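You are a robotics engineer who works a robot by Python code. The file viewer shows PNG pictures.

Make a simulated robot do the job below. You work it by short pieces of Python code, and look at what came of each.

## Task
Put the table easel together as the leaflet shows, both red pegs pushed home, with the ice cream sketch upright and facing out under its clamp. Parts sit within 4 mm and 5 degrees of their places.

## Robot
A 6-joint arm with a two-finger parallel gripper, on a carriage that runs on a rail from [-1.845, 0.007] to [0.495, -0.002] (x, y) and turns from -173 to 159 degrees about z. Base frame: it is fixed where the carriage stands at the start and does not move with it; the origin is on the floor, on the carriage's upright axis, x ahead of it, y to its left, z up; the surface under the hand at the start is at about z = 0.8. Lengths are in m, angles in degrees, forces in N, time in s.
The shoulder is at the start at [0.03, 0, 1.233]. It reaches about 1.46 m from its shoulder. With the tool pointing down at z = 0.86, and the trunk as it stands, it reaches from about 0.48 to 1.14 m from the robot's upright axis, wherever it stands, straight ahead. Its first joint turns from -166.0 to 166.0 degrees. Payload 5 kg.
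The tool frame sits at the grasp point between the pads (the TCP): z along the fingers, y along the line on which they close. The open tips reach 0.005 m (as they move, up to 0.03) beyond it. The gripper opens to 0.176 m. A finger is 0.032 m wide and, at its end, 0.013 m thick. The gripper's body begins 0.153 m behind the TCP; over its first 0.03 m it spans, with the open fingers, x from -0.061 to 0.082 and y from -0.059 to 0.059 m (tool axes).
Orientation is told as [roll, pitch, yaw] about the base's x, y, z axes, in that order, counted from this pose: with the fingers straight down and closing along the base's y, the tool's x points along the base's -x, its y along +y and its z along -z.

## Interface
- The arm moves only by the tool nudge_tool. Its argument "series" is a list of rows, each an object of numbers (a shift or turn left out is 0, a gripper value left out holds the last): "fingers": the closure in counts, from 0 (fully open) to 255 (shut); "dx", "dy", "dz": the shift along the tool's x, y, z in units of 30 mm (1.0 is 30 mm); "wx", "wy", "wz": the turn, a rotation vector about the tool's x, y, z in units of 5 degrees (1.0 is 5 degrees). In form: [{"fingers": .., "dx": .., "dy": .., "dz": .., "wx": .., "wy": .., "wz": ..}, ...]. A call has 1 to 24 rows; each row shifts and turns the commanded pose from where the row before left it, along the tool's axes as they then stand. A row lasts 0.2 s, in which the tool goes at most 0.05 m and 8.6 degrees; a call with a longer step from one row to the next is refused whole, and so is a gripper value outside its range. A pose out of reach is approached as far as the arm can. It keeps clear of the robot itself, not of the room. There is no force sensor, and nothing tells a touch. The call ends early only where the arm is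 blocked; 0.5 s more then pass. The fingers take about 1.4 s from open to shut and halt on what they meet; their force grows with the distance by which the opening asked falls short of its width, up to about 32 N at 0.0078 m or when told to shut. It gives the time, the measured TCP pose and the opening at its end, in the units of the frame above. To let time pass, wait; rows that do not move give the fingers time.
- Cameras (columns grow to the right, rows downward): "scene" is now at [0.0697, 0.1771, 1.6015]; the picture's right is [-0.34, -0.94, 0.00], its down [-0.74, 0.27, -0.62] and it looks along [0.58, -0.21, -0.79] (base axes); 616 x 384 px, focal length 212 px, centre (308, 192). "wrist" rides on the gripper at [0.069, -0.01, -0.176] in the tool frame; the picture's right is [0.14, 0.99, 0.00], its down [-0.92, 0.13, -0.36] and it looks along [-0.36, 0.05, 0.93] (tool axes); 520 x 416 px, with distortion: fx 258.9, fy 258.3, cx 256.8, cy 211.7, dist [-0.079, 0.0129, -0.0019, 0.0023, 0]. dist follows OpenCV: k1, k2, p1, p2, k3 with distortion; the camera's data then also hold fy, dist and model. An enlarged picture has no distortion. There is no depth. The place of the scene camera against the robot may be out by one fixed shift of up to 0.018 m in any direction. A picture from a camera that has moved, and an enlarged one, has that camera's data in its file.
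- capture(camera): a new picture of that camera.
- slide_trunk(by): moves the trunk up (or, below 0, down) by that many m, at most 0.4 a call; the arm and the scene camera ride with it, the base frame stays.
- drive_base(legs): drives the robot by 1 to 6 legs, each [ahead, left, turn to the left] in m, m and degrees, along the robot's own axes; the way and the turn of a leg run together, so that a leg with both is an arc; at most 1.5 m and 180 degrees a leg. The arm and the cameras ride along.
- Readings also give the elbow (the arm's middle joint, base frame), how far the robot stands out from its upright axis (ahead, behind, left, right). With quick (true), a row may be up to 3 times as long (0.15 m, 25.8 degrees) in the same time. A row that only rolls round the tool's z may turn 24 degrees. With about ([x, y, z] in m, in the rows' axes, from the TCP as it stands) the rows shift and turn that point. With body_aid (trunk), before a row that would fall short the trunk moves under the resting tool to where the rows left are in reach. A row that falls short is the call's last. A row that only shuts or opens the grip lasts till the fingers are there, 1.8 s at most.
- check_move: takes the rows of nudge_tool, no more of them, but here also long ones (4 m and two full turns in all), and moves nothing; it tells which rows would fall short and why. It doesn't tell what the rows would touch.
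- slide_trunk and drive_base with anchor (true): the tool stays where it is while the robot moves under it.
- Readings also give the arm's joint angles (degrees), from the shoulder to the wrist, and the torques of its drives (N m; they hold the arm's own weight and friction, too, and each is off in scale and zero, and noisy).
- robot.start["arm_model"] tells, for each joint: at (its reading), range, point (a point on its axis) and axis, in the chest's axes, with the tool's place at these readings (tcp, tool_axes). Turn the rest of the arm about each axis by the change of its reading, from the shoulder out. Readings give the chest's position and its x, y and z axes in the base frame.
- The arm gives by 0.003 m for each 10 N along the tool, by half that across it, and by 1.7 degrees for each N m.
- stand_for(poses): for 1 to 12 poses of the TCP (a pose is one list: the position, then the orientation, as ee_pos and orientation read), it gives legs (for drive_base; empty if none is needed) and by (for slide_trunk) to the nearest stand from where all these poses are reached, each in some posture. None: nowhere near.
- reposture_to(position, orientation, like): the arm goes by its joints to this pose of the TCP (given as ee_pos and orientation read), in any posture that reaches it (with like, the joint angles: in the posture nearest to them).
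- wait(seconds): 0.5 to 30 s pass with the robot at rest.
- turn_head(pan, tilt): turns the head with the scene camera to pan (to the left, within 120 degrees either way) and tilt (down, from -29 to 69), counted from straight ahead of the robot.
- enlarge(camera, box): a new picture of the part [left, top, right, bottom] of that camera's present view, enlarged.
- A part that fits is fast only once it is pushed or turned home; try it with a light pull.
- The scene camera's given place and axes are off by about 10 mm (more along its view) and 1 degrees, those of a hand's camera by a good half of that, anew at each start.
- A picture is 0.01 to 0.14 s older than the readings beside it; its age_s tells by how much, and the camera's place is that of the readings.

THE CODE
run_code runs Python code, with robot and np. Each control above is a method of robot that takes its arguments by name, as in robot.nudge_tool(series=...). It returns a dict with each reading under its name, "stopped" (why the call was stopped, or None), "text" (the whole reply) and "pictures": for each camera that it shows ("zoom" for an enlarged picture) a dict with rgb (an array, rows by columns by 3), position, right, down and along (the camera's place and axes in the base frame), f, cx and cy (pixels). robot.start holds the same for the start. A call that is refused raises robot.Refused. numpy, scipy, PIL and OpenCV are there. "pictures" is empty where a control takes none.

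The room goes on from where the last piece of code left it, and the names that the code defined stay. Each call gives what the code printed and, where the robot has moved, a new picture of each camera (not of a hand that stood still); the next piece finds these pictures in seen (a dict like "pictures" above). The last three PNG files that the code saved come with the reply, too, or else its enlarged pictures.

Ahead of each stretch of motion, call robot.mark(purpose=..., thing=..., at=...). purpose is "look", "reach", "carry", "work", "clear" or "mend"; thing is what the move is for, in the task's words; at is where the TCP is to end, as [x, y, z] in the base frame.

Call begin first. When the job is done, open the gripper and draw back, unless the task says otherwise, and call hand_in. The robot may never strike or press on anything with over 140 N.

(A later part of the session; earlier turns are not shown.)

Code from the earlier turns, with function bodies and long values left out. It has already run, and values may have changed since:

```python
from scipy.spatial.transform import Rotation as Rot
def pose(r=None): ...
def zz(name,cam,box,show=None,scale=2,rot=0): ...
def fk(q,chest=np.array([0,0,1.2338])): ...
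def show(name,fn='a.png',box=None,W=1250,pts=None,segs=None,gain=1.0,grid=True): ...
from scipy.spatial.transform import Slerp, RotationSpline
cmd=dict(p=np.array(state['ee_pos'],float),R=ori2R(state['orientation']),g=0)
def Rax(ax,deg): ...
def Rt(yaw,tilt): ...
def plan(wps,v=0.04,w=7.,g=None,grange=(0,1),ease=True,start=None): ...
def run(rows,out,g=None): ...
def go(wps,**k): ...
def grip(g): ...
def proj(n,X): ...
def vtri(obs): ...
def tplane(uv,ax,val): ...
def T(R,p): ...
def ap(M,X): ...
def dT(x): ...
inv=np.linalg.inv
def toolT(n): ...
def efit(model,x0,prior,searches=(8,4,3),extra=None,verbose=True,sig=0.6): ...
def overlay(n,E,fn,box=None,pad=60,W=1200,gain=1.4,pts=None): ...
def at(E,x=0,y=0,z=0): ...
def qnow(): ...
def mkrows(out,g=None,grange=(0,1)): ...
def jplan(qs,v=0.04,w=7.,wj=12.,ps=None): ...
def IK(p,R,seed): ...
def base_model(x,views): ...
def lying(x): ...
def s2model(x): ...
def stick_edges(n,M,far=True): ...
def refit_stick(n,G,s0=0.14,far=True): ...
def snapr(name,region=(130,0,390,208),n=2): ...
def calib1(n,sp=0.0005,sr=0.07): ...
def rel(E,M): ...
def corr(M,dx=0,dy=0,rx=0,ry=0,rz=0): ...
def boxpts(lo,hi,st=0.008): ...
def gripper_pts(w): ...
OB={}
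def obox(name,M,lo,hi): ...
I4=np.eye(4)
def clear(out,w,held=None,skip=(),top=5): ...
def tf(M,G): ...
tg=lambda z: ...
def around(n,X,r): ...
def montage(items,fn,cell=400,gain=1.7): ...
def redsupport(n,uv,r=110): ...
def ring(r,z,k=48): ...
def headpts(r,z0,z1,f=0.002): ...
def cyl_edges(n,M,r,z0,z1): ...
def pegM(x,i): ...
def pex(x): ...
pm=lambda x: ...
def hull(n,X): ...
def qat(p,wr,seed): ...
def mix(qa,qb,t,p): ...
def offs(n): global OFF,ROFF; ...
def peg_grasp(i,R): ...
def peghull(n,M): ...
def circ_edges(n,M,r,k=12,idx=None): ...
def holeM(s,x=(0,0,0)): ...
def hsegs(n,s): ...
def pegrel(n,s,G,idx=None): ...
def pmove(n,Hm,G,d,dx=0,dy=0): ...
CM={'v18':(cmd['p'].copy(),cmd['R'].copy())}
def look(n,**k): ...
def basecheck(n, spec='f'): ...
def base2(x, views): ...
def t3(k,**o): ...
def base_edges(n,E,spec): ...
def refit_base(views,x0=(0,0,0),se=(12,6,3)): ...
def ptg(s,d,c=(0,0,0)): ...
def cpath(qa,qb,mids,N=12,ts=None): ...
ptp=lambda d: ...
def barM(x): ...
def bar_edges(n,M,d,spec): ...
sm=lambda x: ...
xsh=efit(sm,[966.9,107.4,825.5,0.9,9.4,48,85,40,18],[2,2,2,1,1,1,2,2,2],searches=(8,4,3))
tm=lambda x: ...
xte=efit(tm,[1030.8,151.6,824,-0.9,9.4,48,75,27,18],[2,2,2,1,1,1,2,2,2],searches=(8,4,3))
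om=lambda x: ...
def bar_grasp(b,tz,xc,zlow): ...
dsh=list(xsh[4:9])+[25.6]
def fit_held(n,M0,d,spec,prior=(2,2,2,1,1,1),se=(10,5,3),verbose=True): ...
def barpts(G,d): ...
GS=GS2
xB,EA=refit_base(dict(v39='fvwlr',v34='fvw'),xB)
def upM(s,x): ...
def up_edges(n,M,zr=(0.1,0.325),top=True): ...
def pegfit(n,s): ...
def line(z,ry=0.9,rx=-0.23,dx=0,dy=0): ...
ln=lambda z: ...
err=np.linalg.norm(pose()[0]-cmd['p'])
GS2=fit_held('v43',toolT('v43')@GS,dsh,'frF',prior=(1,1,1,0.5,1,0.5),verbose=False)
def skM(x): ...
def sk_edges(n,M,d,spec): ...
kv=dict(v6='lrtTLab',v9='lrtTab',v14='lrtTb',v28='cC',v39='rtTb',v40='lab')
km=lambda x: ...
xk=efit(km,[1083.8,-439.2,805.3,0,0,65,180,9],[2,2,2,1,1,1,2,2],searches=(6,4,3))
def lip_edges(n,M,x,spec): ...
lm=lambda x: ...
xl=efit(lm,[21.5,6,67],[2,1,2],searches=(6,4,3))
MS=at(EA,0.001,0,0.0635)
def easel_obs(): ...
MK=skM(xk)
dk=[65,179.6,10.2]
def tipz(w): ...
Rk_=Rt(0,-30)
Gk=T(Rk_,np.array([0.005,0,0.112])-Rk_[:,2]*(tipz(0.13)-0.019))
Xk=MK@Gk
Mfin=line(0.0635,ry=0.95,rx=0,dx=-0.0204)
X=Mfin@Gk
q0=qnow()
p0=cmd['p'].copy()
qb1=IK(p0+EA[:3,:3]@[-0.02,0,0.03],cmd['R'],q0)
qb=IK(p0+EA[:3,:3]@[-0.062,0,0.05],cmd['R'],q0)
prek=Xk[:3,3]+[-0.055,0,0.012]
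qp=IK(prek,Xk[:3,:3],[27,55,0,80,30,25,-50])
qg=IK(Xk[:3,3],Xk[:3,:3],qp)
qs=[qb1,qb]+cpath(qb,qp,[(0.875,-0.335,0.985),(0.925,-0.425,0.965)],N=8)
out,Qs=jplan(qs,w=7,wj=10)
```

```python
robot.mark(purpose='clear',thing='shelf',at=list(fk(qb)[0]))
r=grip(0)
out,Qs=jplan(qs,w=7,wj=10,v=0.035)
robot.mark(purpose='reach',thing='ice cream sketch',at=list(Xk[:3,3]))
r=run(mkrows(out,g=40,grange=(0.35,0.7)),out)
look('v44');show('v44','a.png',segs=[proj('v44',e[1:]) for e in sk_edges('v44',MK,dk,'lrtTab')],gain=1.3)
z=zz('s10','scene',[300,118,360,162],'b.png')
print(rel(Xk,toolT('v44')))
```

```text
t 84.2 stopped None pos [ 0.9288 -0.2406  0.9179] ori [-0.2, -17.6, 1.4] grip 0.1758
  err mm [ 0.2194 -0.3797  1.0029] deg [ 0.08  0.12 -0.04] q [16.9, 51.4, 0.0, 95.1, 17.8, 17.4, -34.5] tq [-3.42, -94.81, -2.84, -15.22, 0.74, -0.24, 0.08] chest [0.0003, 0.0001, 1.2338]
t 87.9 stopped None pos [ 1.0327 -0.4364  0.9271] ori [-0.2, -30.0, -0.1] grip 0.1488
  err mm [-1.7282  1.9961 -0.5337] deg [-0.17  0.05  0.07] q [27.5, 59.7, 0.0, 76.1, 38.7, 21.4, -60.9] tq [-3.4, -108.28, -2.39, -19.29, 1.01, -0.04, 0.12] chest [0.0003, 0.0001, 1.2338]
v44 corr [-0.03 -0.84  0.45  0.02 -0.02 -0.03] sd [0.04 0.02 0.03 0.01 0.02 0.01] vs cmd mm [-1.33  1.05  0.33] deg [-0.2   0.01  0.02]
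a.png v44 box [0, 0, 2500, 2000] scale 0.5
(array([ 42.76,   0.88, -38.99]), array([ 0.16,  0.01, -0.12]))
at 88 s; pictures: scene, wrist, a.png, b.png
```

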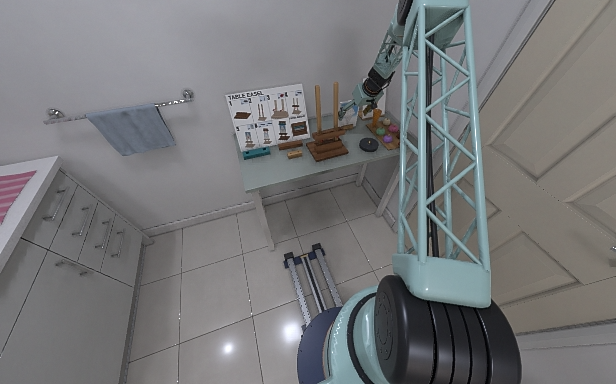

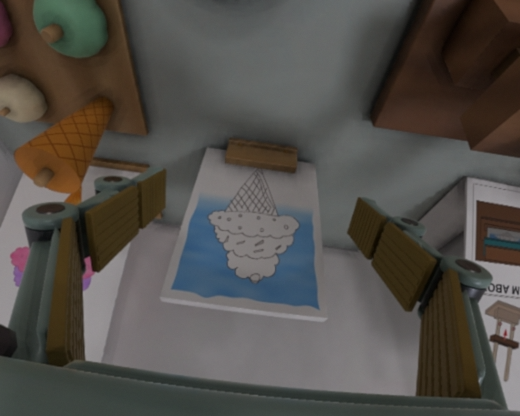

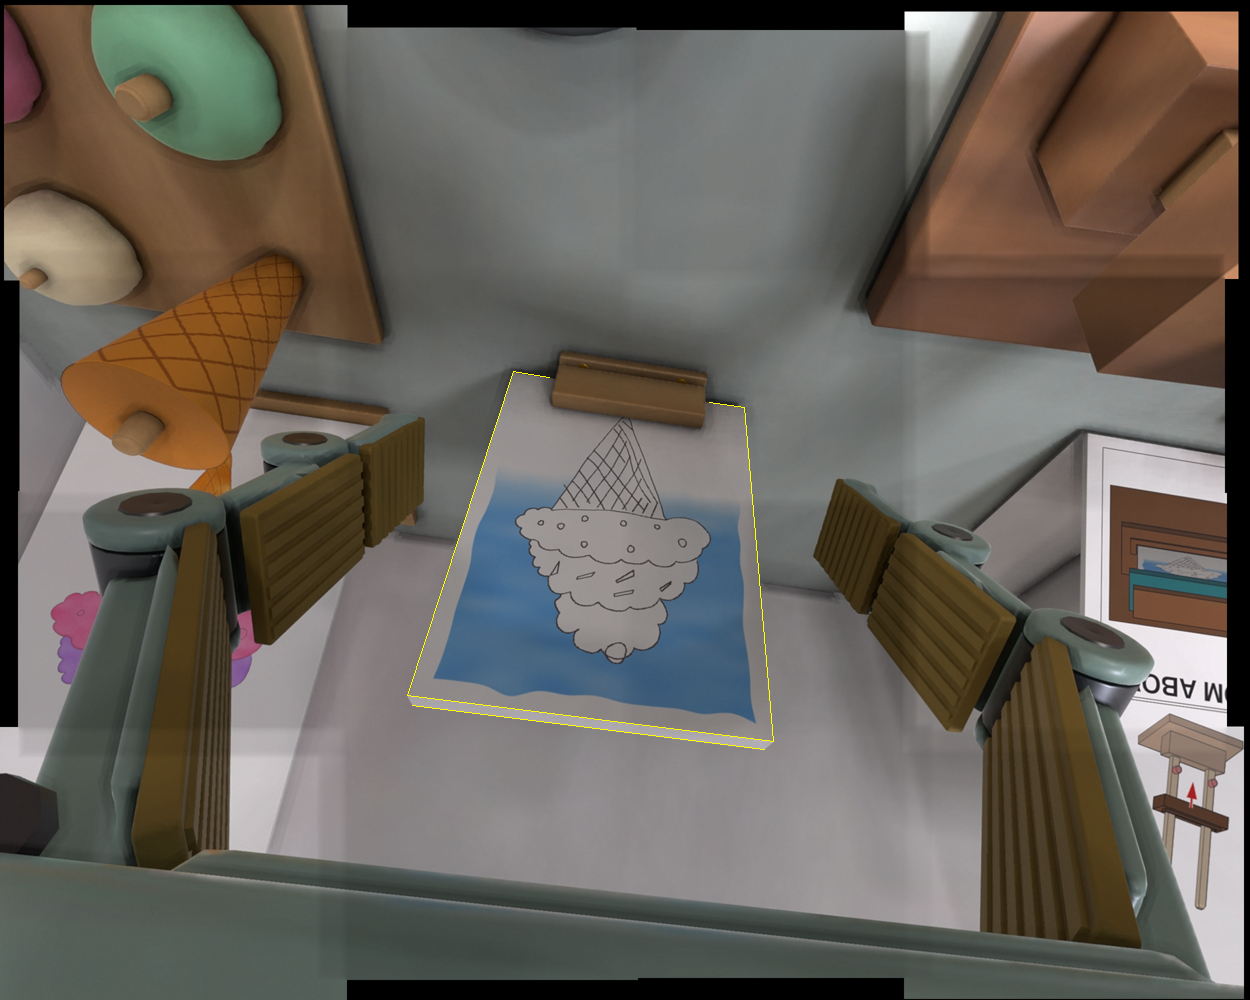

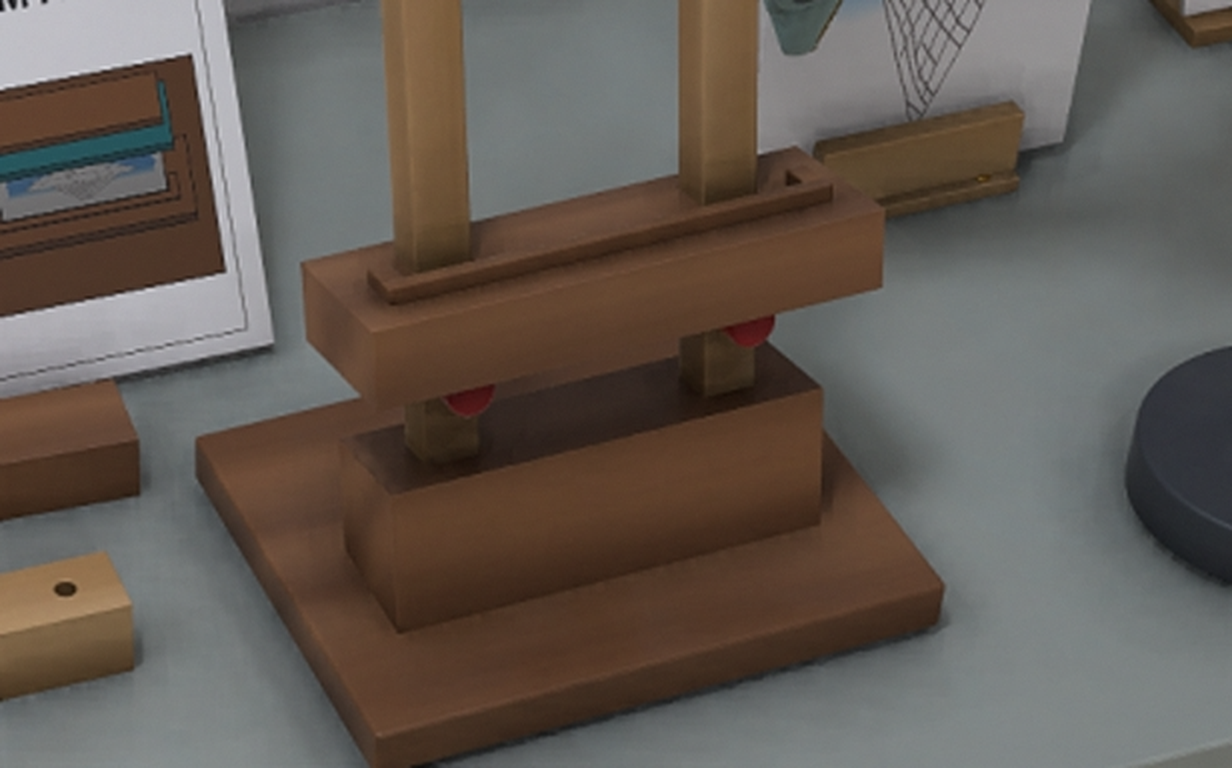

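```python
OFF=np.array([-0.0011,0.0007,0.0006])
r=go([(Xk[:3,3]-OFF,Xk[:3,:3])],v=0.022)
r=grip(110)
look('v45')
def fit_sk(n,M0,spec,prior=(1,2,0.5,0.3,0.5,0.7),verbose=True):
    C=T(np.eye(3),[0.005,0,0.112])
    x=efit(lambda x:sk_edges(n,M0@C@dT(x)@inv(C),dk,spec),np.zeros(6),prior,searches=(10,5,3),verbose=verbose);return inv(toolT(n))@M0@C@dT(x)@inv(C)
GK=fit_sk('v45',MK,'mntab');print(GK)
overlay('v45',sk_edges('v45',toolT('v45')@GK,dk,'lrtTab'),'a.png',pad=150,gain=1.5)
```

```text
t 89.7 stopped None pos [ 1.0907 -0.4405  0.9153] ori [-0.2, -30.0, -0.1] grip 0.1488
  err mm [-0.0282 -1.3039  0.2663] deg [-0.17  0.05  0.07] q [26.1, 64.6, 0.0, 65.4, 30.0, 25.6, -50.4] tq [-2.34, -113.4, -3.5, -20.78, 1.03, -0.24, 0.11] chest [0.0003, -0.0, 1.2338]
t 90.5 stopped None pos [ 1.0906 -0.4404  0.9155] ori [-0.1, -30.0, -0.1] grip 0.13
  err mm [-0.1282 -1.2039  0.4663] deg [-0.09  0.05  0.12] q [26.1, 64.6, 0.0, 65.4, 30.0, 25.7, -50.4] tq [-2.53, -111.92, -3.31, -22.17, 1.22, -0.3, 0.03] chest [0.0003, 0.0001, 1.2338]
v45 corr [ 0.18  0.16  0.45 -0.11  0.01  0.01] sd [0.05 0.02 0.04 0.01 0.02 0.01] vs cmd mm [-0.45  0.36  0.77] deg [-0.17  0.03  0.06]
x [ 0.37 -0.25 -0.21 -0.    0.1  -0.02] 
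sd [0.17 0.13 0.1  0.08 0.07 0.08]
res [('v45', 0.0), ('v45', -0.0), ('v45', 0.0), ('v45', 0.1), ('v45', -0.0)]
[[-0.8654 -0.0027 -0.5011  0.0609]
 [-0.0015  1.     -0.0029  0.0004]
 [ 0.5011 -0.0018 -0.8654  0.0917]
 [ 0.      0.      0.      1.    ]]
a.png v45 box [561, 426, 1862, 1631] scale 0.9224
at 91 s; pictures: scene, wrist, a.png
```

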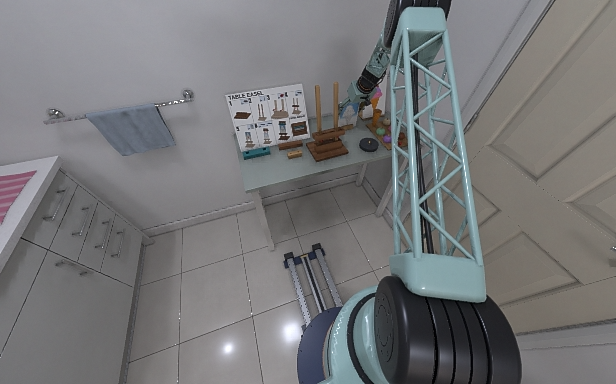

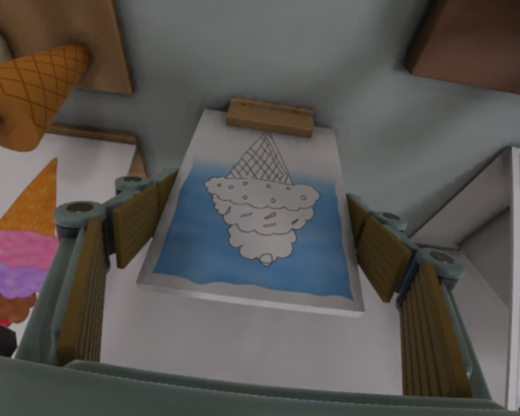

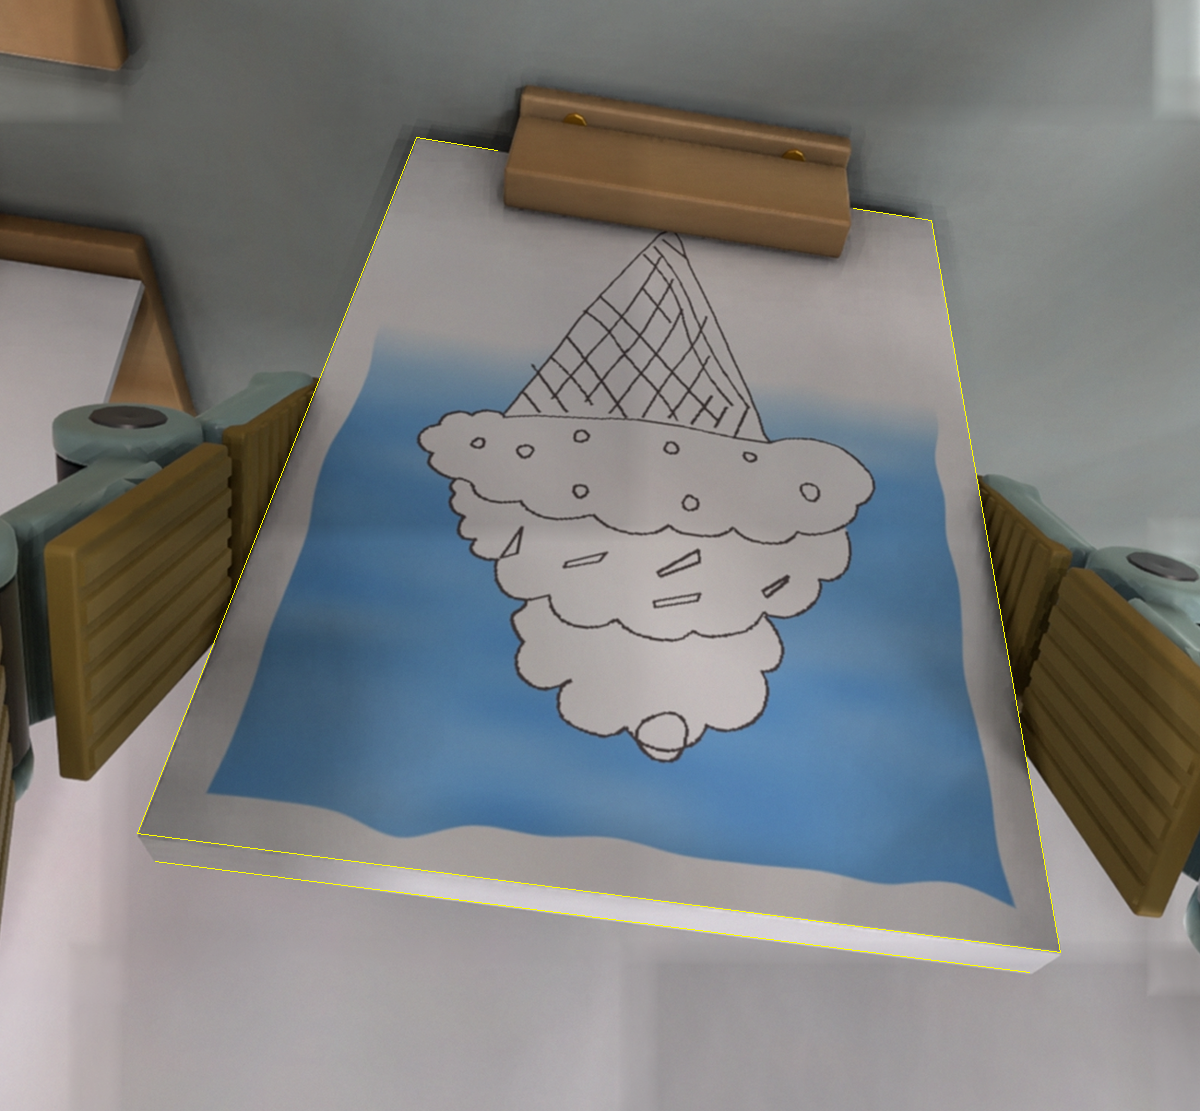

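```python
OB.pop('sketch',None)
OFF=np.array([-0.0006,0.0005,0.0008])
skp=ap(GK,boxpts([0,-0.065,0],[0.0102,0.065,0.18],0.009))
def skt(z,dx,lean=0.0,dy=0): return line(z,ry=0.95,rx=0,dx=dx,dy=dy)@dT([0,0,0,0,lean,0])
p0,R0_=cmd['p'].copy(),cmd['R'].copy();ph,Rh=tf(skt(0.0635+0.016,-0.0225,-0.8),GK)
sl=Slerp([0,1],Rot.from_matrix([R0_,Rh]));Rm=lambda t:sl(t).as_matrix()
wp=[(p0+[0,0,0.02],R0_),(p0+[0,0,0.045],R0_),((1.02,-0.434,1.025),Rm(0.25)),((0.925,-0.395,1.065),Rm(0.55)),((0.912,-0.29,1.068),Rm(0.85)),((0.922,-0.245,1.06),Rh),(ph,Rh)]
rows,out=plan(wp,v=0.035);print(np.array([p for p,R in out]).T)
for k in range(len(out)): clear(out[k:k+1],0.13,held=np.r_[skp,gripper_pts(0.13)],top=2)
print(robot.check_move(series=rows)['text'])
q=qnow()
for p,R in out[::3]: q=IK(p,R,q);print(q.round(0))
```

```text
[[ 1.0907  1.0903  1.0728  1.0415  1.0116  0.9771  0.9437  0.925   0.9185  0.914   0.912   0.9162  0.9329  0.9522]
 [-0.4392 -0.4392 -0.4382 -0.436  -0.4328 -0.4246 -0.4114 -0.3949 -0.3687 -0.3322 -0.295  -0.2578 -0.2413 -0.2396]
 [ 0.9318  0.9645  0.9904  1.0124  1.0297  1.0457  1.0587  1.065   1.0665  1.0676  1.068   1.0642  1.056   1.0506]]
clearance mm [('skhold', -8.2, 0), ('table', 21.7, 0)]
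clearance mm [('skhold', 24.4, 0), ('table', 54.4, 0)]
clearance mm [('upR', 49.3, 0), ('skhold', 50.4, 0)]
clearance mm [('upR', 35.0, 0), ('skhold', 76.6, 0)]
clearance mm [('upR', 31.5, 0), ('shelf', 57.8, 0)]
clearance mm [('upR', 27.6, 0), ('shelf', 38.9, 0)]
clearance mm [('upR', 27.7, 0), ('shelf', 30.1, 0)]
clearance mm [('shelf', 24.1, 0), ('lip', 24.8, 0)]
clearance mm [('lip', 23.1, 0), ('shelf', 24.4, 0)]
clearance mm [('shelf', 25.7, 0), ('lip', 27.2, 0)]
clearance mm [('shelf', 26.9, 0), ('lip', 29.7, 0)]
clearance mm [('shelf', 23.0, 0), ('upL', 24.1, 0)]
clearance mm [('upL', 8.5, 0), ('upR', 11.2, 0)]
clearance mm [('upR', 2.6, 0), ('upL', 2.6, 0)]
every row is in reach
[ 26.  64.   0.  65.  29.  26. -50.]
[ 27.  56.   0.  72.  26.  29. -47.]
[ 28.  46.   0.  86.  25.  28. -49.]
[ 24.  42.   0.  93.  20.  26. -41.]
[ 17.  43.   0.  93.  12.  27. -29.]
at 91 s; pictures: scene, wrist
```

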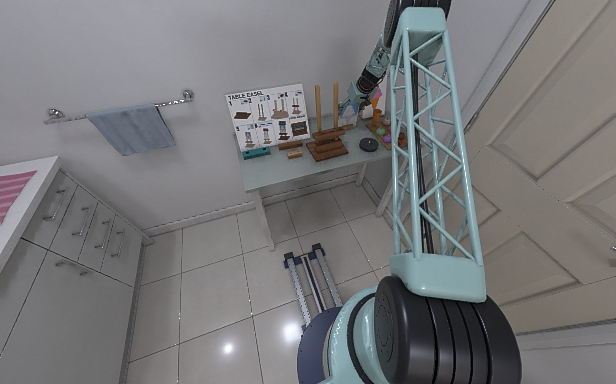

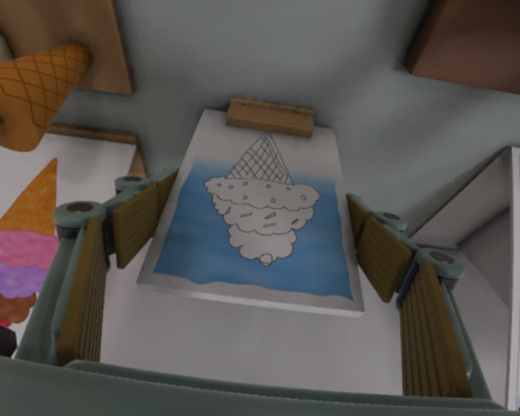

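```python
a_=plan([(p0+[0,0,0.03],R0_)],v=0.012,ease=False)[1]
b_=plan([(p0+[0,0,0.05],R0_),((1.02,-0.434,1.025),Rm(0.25)),((0.925,-0.395,1.065),Rm(0.55)),((0.91,-0.29,1.068),Rm(0.85)),((0.921,-0.243,1.061),Rh)],v=0.033,start=dict(p=a_[-1][0],R=a_[-1][1],g=0))[1]
c_=plan([(ph,Rh)],v=0.012,ease=False,start=dict(p=b_[-1][0],R=b_[-1][1],g=0))[1]
out=a_+b_+c_;print(len(out))
robot.mark(purpose='carry',thing='ice cream sketch',at=list(tf(skt(0.0635,-0.0204),GK)[0]))
r=run(mkrows(out),out)
look('v46')
GK2=fit_sk('v46',toolT('v46')@GK,'mntB');print('slip',rel(GK,GK2))
def shelf_vis(n,M,spec='fF'):
    o=bar_edges(n,M,dsh,spec)
    for s in(1,-1):
        o.append((n,*ap(M,[(-0.04,s*0.085,0),(-0.01,s*0.085,0)])));o.append((n,*ap(M,[(-0.04,s*0.085,0),(-0.04,s*0.085,-0.0256)])))
    return o
MS0=line(0.0635,ry=0.95,rx=0)
x=efit(lambda x:shelf_vis('v46',MS0@dT(x)),np.zeros(6),[1,1,0.4,0.3,0.7,0.5],searches=(8,4,3));MS=MS0@dT(x)
print('sketch rel shelf',rel(MS,toolT('v46')@GK2))
overlay('v46',sk_edges('v46',toolT('v46')@GK2,dk,'mnB')+shelf_vis('v46',MS)+lip_edges('v46',MS,xl,'ilr'),'a.png',pad=50,gain=1.5,W=1400)
z=zz('s11','scene',[300,105,360,149],'b.png')
```

```text
19
t 95.5 stopped None pos [ 0.9511 -0.2396  1.0506] ori [-0.1, -18.2, 2.0] grip 0.13
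  err mm [-1.0916 -0.0015 -0.0018] deg [ 0.05 -0.04  0.09] q [16.6, 44.4, 0.0, 90.3, 11.8, 28.6, -28.1] tq [-3.11, -96.03, -3.07, -20.32, 0.84, -0.21, 0.16] chest [0.0004, 0.0001, 1.2338]
v46 corr [ 0.15 -0.02 -0.68  0.03  0.06 -0.  ] sd [0.06 0.06 0.05 0.01 0.02 0.01] vs cmd mm [-1.41 -0.25  0.01] deg [0.01 0.04 0.1 ]
x [ 0.12  0.2   0.06 -0.17  0.05 -0.02] 
sd [0.18 0.17 0.11 0.1  0.08 0.16]
res [('v46', 0.0), ('v46', -0.1), ('v46', 0.0), ('v46', -0.0)]
slip (array([ 0.02, -0.13,  0.07]), array([-0.17,  0.05, -0.02]))
x [ 0.83 -0.35 -0.55 -0.06  0.58  0.02] 
sd [0.07 0.08 0.16 0.23 0.21 0.12]
res [('v46', 0.3), ('v46', -0.3), ('v46', 0.2), ('v46', -0.0), ('v46', -0.1), ('v46', 0.1)]
sketch rel shelf (array([-24.17,  -0.56,  15.41]), array([-0.13, -1.3 ,  0.07]))
a.png v46 box [870, 356, 1726, 963] scale 1.6355
at 96 s; pictures: scene, wrist, a.png, b.png
```

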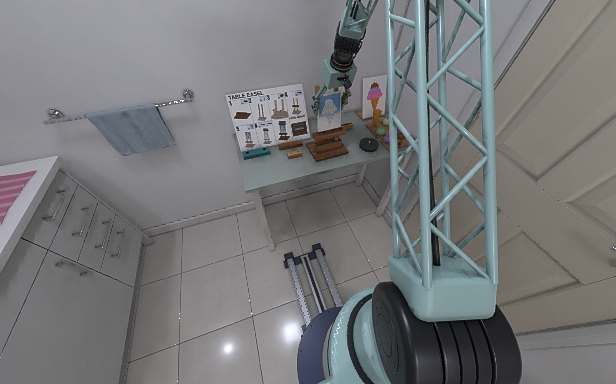

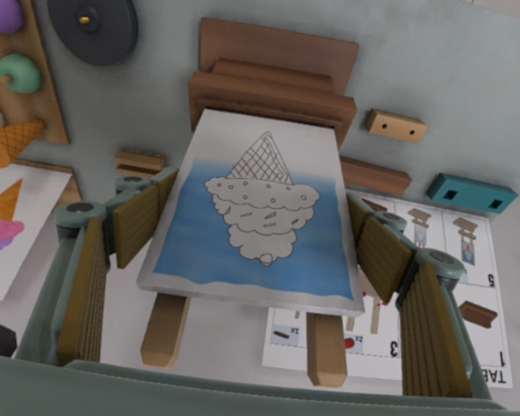

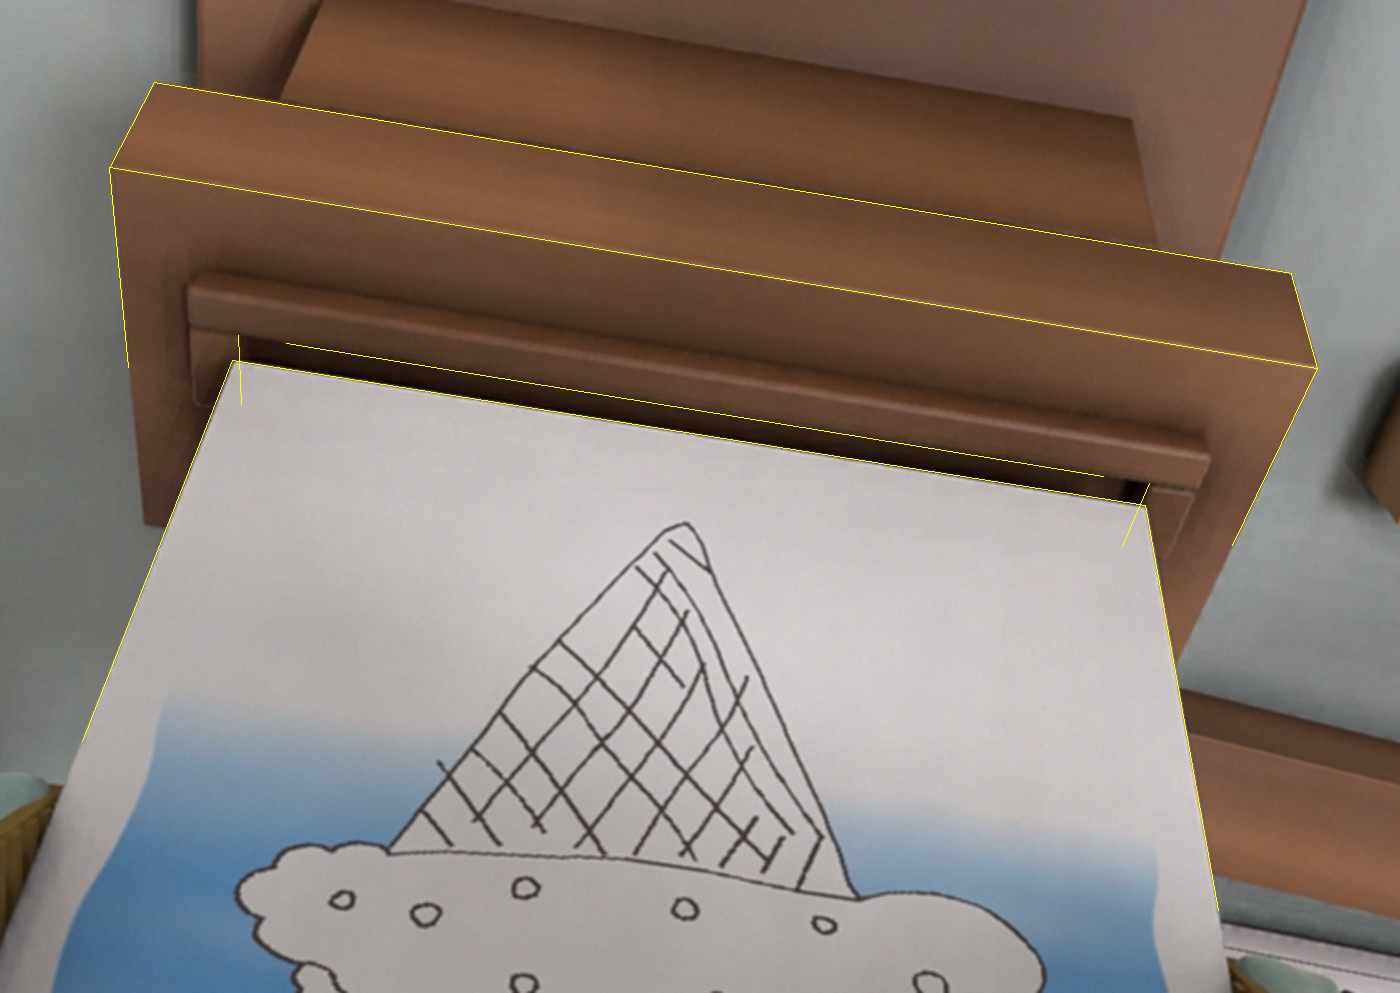

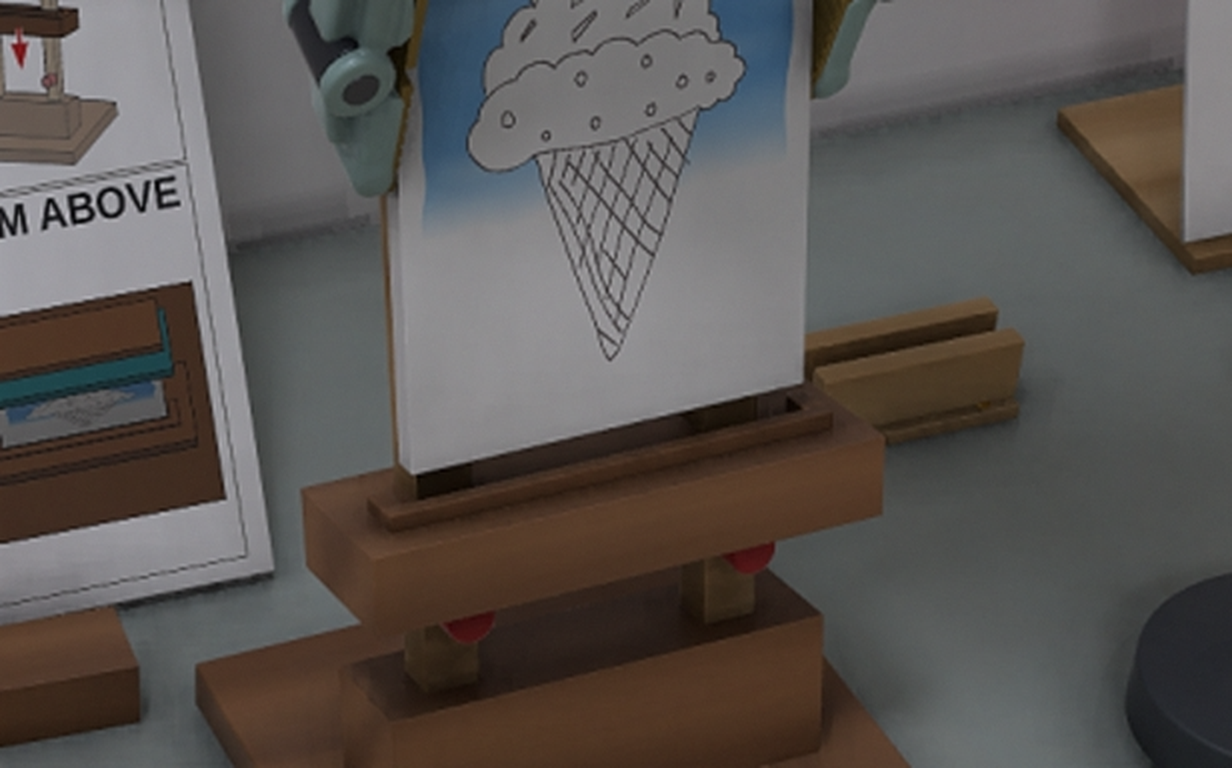

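```python
GK=GK2
def relmove(n,want,G):
    w=want@inv(G);cur=toolT(n);return CM[n][0]+w[:3,3]-cur[:3,3],w[:3,:3]@cur[:3,:3].T@CM[n][1]
skw=lambda x,z,ry=-1.1:MS@T(np.eye(3),[x,0,z])@dT([0,0,0,0,ry,0])
r=go([relmove('v46',skw(-0.0207,0.0085),GK)],v=0.005)
look('v47')
x=efit(lambda x:shelf_vis('v47',MS@dT(x)),np.zeros(6),[1,1,0.2,0.2,0.3,0.5],searches=(6,4,3));MS=MS@dT(x)
print('sketch rel shelf',rel(MS,toolT('v47')@GK))
overlay('v47',sk_edges('v47',toolT('v47')@GK,dk,'mnB')+shelf_vis('v47',MS)+lip_edges('v47',MS,xl,'ilr'),'a.png',box=(900,380,1720,760),gain=1.8,W=1400)
```

```text
t 96.6 stopped None pos [ 0.9527 -0.2391  1.0435] ori [-0.1, -18.2, 2.0] grip 0.13
  err mm [-1.6244  0.128   0.5257] deg [-0.05 -0.24  0.18] q [16.5, 44.9, 0.0, 90.1, 11.8, 28.3, -28.1] tq [-3.84, -94.17, -3.87, -21.5, 0.75, -0.18, 0.06] chest [0.0003, 0.0001, 1.2338]
v47 corr [ 0.24 -0.25  0.04 -0.03  0.04  0.03] sd [0.06 0.06 0.05 0.01 0.02 0.01] vs cmd mm [-1.49  0.59  1.14] deg [-0.11 -0.12  0.21]
x [ 0.01  0.01 -0.09 -0.01  0.   -0.01] 
sd [0.06 0.07 0.12 0.17 0.16 0.1 ]
res [('v47', 0.2), ('v47', -0.1), ('v47', 0.1), ('v47', 0.1), ('v47', -0.1), ('v47', -0.1)]
sketch rel shelf (array([-20.74,   0.54,   9.67]), array([-0.13, -1.25,  0.09]))
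a.png v47 box [900, 380, 1720, 760] scale 1.7073
at 97 s; pictures: scene, wrist, a.png
```

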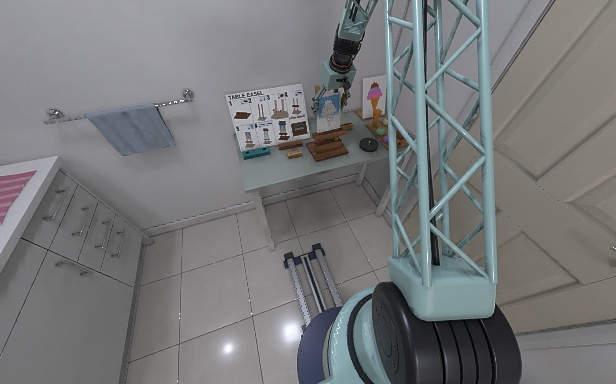

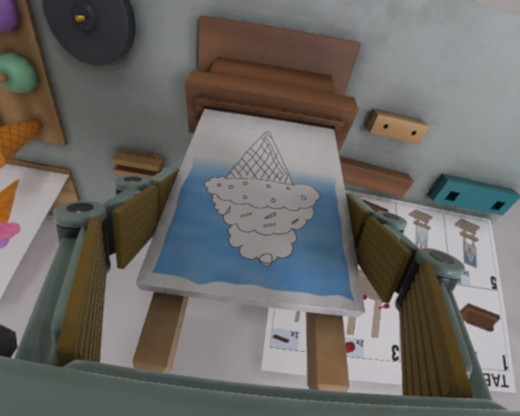

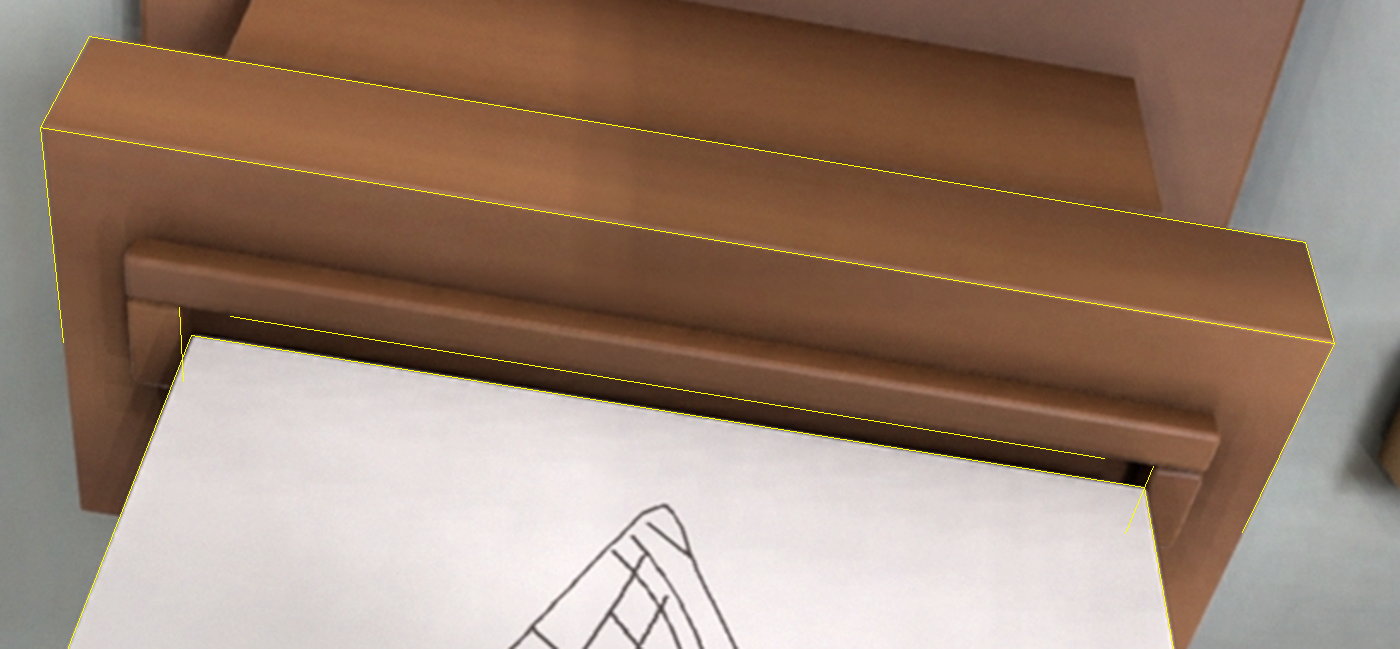

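```python
r=go([relmove('v47',skw(-0.0205,0.005,-1.1),GK),relmove('v47',skw(-0.0205,-0.0005,-0.95),GK)],v=0.0035)
look('v48')
GK2=fit_sk('v48',toolT('v48')@GK,'mnt');print('slip',rel(GK,GK2))
x=efit(lambda x:shelf_vis('v48',MS@dT(x)),np.zeros(6),[1,1,0.2,0.2,0.3,0.5],searches=(6,4,3))
print('sketch rel shelf',rel(MS,toolT('v48')@GK2))
overlay('v48',sk_edges('v48',toolT('v48')@GK2,dk,'mnB')+lip_edges('v48',MS,xl,'ilr'),'a.png',box=(900,380,1720,760),gain=1.8,W=1400)
z=zz('s12','scene',[300,105,360,149],'b.png')
```

```text
t 97.7 stopped None pos [ 0.9514 -0.2401  1.0352] ori [-0.1, -17.5, 1.6] grip 0.13
  err mm [-1.4006 -0.0124  2.3359] deg [-0.17  0.16 -0.1 ] q [16.4, 45.5, 0.0, 90.0, 11.0, 28.2, -26.8] tq [-0.52, -89.94, -3.47, -16.46, 0.79, 0.01, -0.01] chest [0.0003, 0.0002, 1.2339]
v48 corr [-0.43 -0.2  -0.    0.12 -0.17 -0.05] sd [0.06 0.06 0.05 0.01 0.02 0.01] vs cmd mm [-1.46  0.99  2.08] deg [-0.13  0.05 -0.2 ]
x [ 0.02 -0.28 -0.02  0.05 -0.03  0.5 ] 
sd [0.27 0.27 0.21 0.11 0.22 0.36]
res [('v48', -0.0), ('v48', -0.0), ('v48', -0.1)]
slip (array([ 0.07, -0.22, -0.02]), array([ 0.05, -0.03,  0.5 ]))
x [-0.11 -0.42 -0.08  0.03 -0.09 -0.08] 
sd [0.06 0.07 0.12 0.17 0.16 0.1 ]
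res [('v48', 0.1), ('v48', -0.1), ('v48', 0.1), ('v48', -0.0), ('v48', -0.0), ('v48', 0.0)]
sketch rel shelf (array([-20.94,   0.35,   0.42]), array([ 0.12, -0.8 ,  0.1 ]))
a.png v48 box [900, 380, 1720, 760] scale 1.7073
at 98 s; pictures: scene, wrist, a.png, b.png
```

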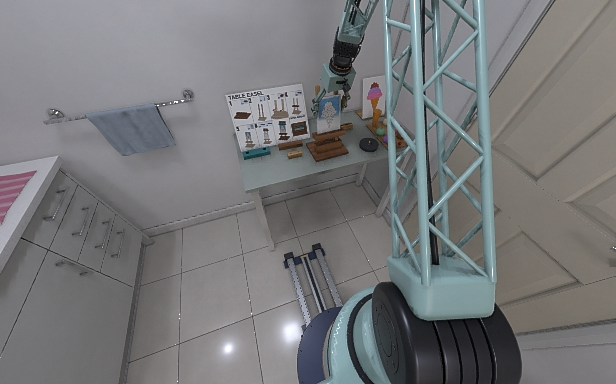

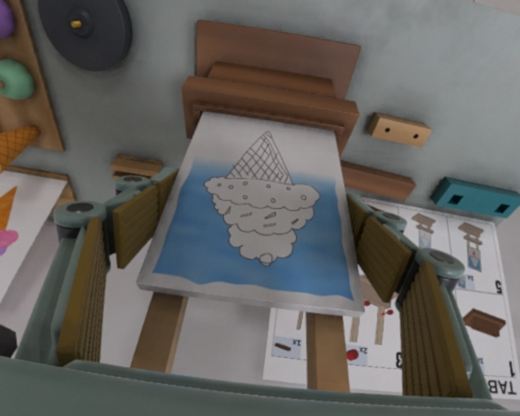

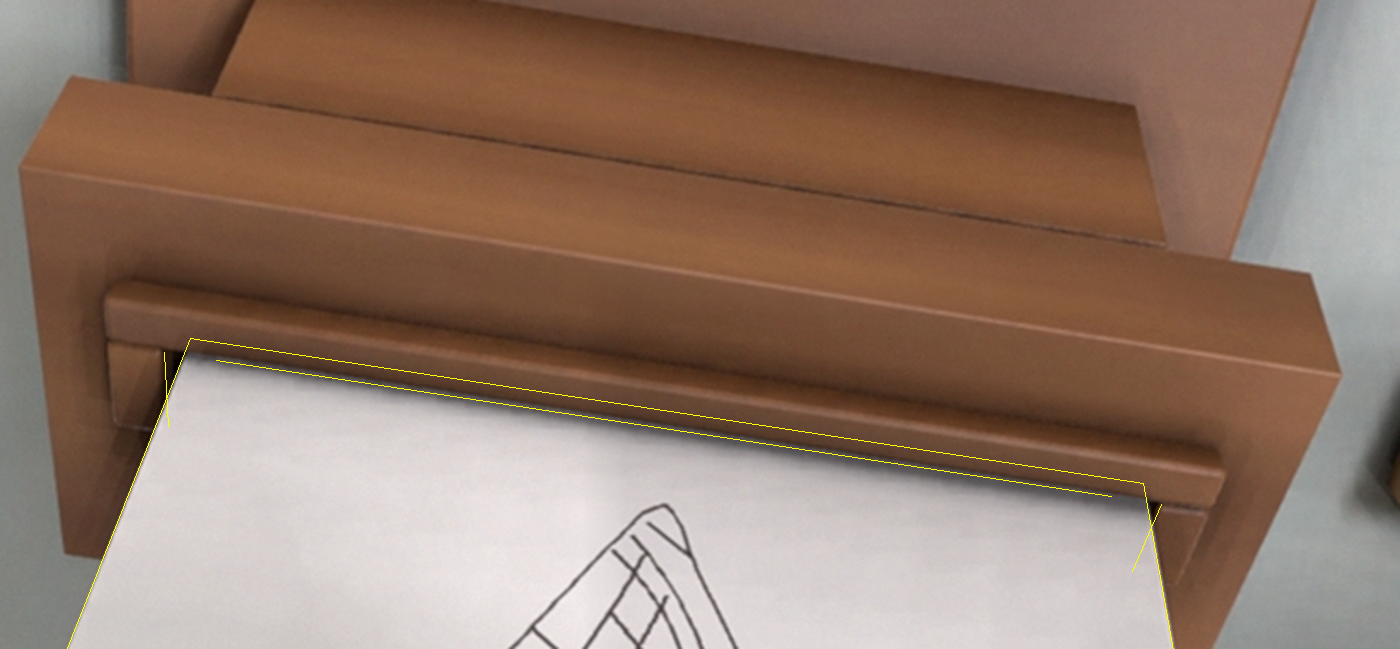

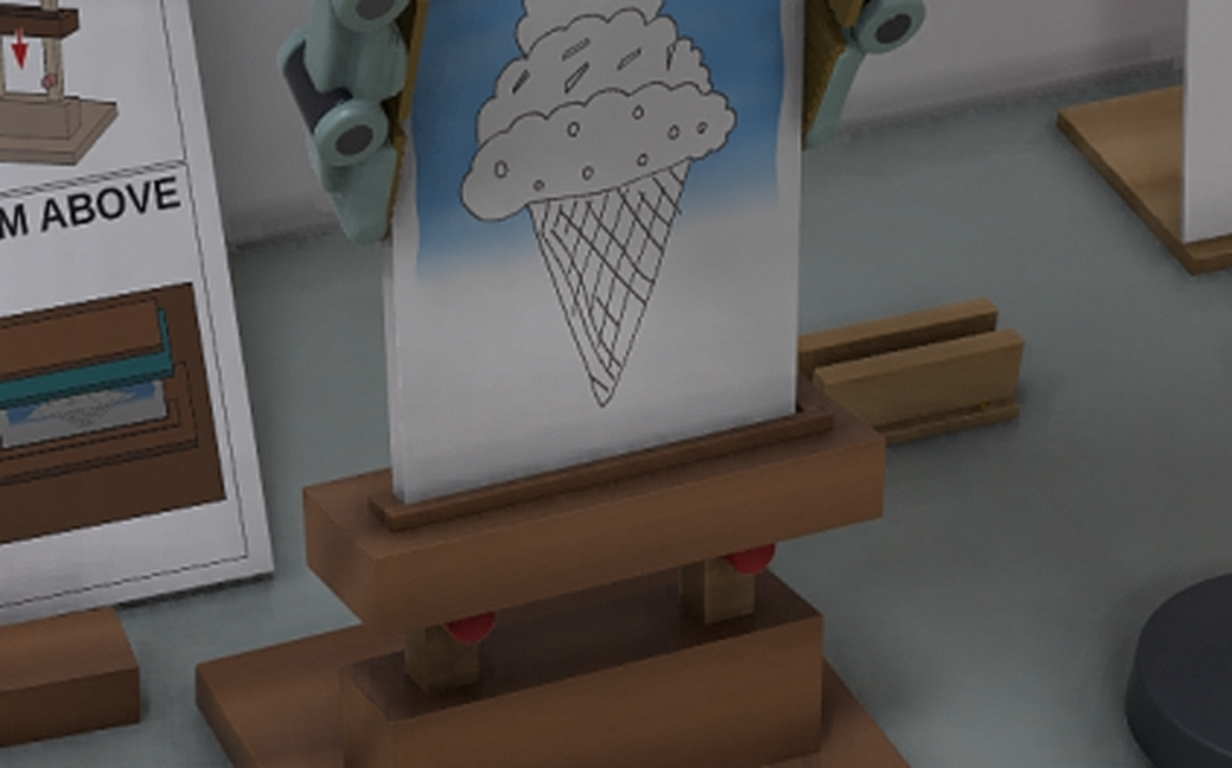

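```python
obox('sketch',line(0.0635,ry=0.95,rx=0),[-0.022,-0.066,0],[-0.009,0.066,0.18])
Gt=bar_grasp(18,tipz(0.15),-0.005,-0.0195);Xt=barM(xte)@Gt;print(Xt[:3,3])
clear([(Xt[:3,3],Xt[:3,:3])],0.166)
X=line(0.263)@Gt;clear([(X[:3,3],X[:3,:3])],0.166)
q0=qnow();p0=cmd['p'].copy()
qb1=IK(p0+EA[:3,:3]@[-0.03,0,0.004],cmd['R'],q0);qb=IK(p0+EA[:3,:3]@[-0.068,0.004,0.004],cmd['R'],q0)
pret=Xt[:3,3]+[-0.012,0,0.05];qp=IK(pret,Xt[:3,:3],[-8,58,0,80,-10,20,15]);qg=IK(Xt[:3,3],Xt[:3,:3],qp);print(qb,qp,qg)
qs=[qb1,qb]+cpath(qb,qp,[(0.885,-0.10,1.02),(0.94,0.06,0.955)],N=9)
out,Qs=jplan(qs,w=7,wj=10);print(np.array([p for p,R in out]).T)
for k in range(len(out)): clear(out[k:k+1],0.166,top=2)
```

```text
[1.0251 0.152  0.8191]
clearance mm [('teal', 8.0, 0), ('table', 8.4, 0), ('top', 29.5, 0), ('leaflet', 31.7, 0), ('holder', 69.9, 0)]
clearance mm [('sketch', 16.7, 0), ('upR', 24.7, 0), ('upL', 27.1, 0), ('lip', 179.0, 0), ('shelf', 184.6, 0)]
[ 17.7338  40.4746   0.      99.4203  14.4522  24.0968 -31.7724] [-9.8225 58.3126  0.     85.1028 -9.5346 19.0963 18.6293] [ -9.6928  62.4581   0.      82.3403 -10.1241  17.7206  19.1398]
[[ 0.9348  0.8976  0.8848  0.8853  0.8849  0.8851  0.8911  0.8997  0.9138  0.9287  0.9448  0.962   0.981   1.002   1.0131]
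 [-0.241  -0.2395 -0.2119 -0.1738 -0.1363 -0.0991 -0.0626 -0.0273  0.0062  0.0384  0.0688  0.0967  0.1219  0.1431  0.152 ]
 [ 1.0397  1.0504  1.046   1.0394  1.0301  1.0198  1.0087  0.9957  0.9824  0.9671  0.9495  0.9291  0.9068  0.8822  0.8691]]
clearance mm [('sketch', 15.5, 0), ('upL', 25.0, 0)]
clearance mm [('sketch', 34.7, 0), ('upR', 50.4, 0)]
clearance mm [('sketch', 41.9, 0), ('upR', 54.9, 0)]
clearance mm [('sketch', 38.9, 0), ('upR', 52.9, 0)]
clearance mm [('sketch', 35.9, 0), ('upL', 51.9, 0)]
clearance mm [('sketch', 32.0, 0), ('upL', 45.0, 0)]
clearance mm [('sketch', 27.3, 0), ('upL', 43.1, 0)]
clearance mm [('sketch', 41.9, 0), ('upL', 56.6, 0)]
clearance mm [('sketch', 62.4, 0), ('upL', 76.5, 0)]
clearance mm [('sketch', 88.9, 0), ('upL', 99.7, 0)]
clearance mm [('holder', 112.1, 0), ('sketch', 118.1, 0)]
clearance mm [('holder', 92.5, 0), ('teal', 107.4, 0)]
clearance mm [('holder', 80.5, 0), ('teal', 80.7, 0)]
clearance mm [('teal', 50.7, 0), ('top', 60.0, 0)]
clearance mm [('teal', 36.2, 0), ('top', 51.6, 0)]
at 98 s; pictures: none, as the robot has not moved
```

```python
robot.mark(purpose='clear',thing='ice cream sketch',at=list(fk(qb)[0]))
r=grip(16)
out,Qs=jplan(qs,w=7,wj=10,v=0.038)
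robot.mark(purpose='reach',thing='teal clamp',at=list(Xt[:3,3]))
r=run(mkrows(out),out)
dte=list(xte[4:9])+[23.5]
look('v49');show('v49','a.png',segs=[proj('v49',e[1:]) for e in bar_edges('v49',barM(xte),dte,'LRfblrF')],gain=1.3)
z=zz('s13','scene',[295,78,375,165],'b.png')
print(rel(Xt,toolT('v49')))
```

```text
t 98.5 stopped None pos [ 0.951  -0.2389  1.0335] ori [0.4, -17.6, 1.4] grip 0.1654
  err mm [-1.8006  1.1876  0.6359] deg [ 0.31  0.07 -0.15] q [16.6, 45.6, 0.0, 90.1, 12.1, 28.1, -27.9] tq [-2.53, -93.69, -2.65, -19.56, 0.84, -0.03, -0.11] chest [0.0003, 0.0001, 1.2338]
t 102.2 stopped None pos [1.0124 0.1513 0.8709] ori [-0.1, -17.7, -0.3] grip 0.1654
  err mm [-0.6554 -0.6495  1.8521] deg [-0.09  0.3  -0.06] q [-9.9, 58.2, 0.0, 85.1, -9.6, 19.6, 18.8] tq [-2.7, -101.54, -3.01, -17.69, 0.58, 0.11, 0.21] chest [0.0001, 0.0001, 1.2338]
v49 corr [-1.02  0.55 -0.75 -0.11  0.36 -0.08] sd [0.04 0.04 0.04 0.01 0.02 0.02] vs cmd mm [-1.8   1.21  0.75] deg [-0.25  0.55 -0.1 ]
a.png v49 box [0, 0, 2500, 2000] scale 0.5
(array([ -2.52,   1.04, -52.43]), array([0.27, 0.55, 0.02]))
at 102 s; pictures: scene, wrist, a.png, b.png
```

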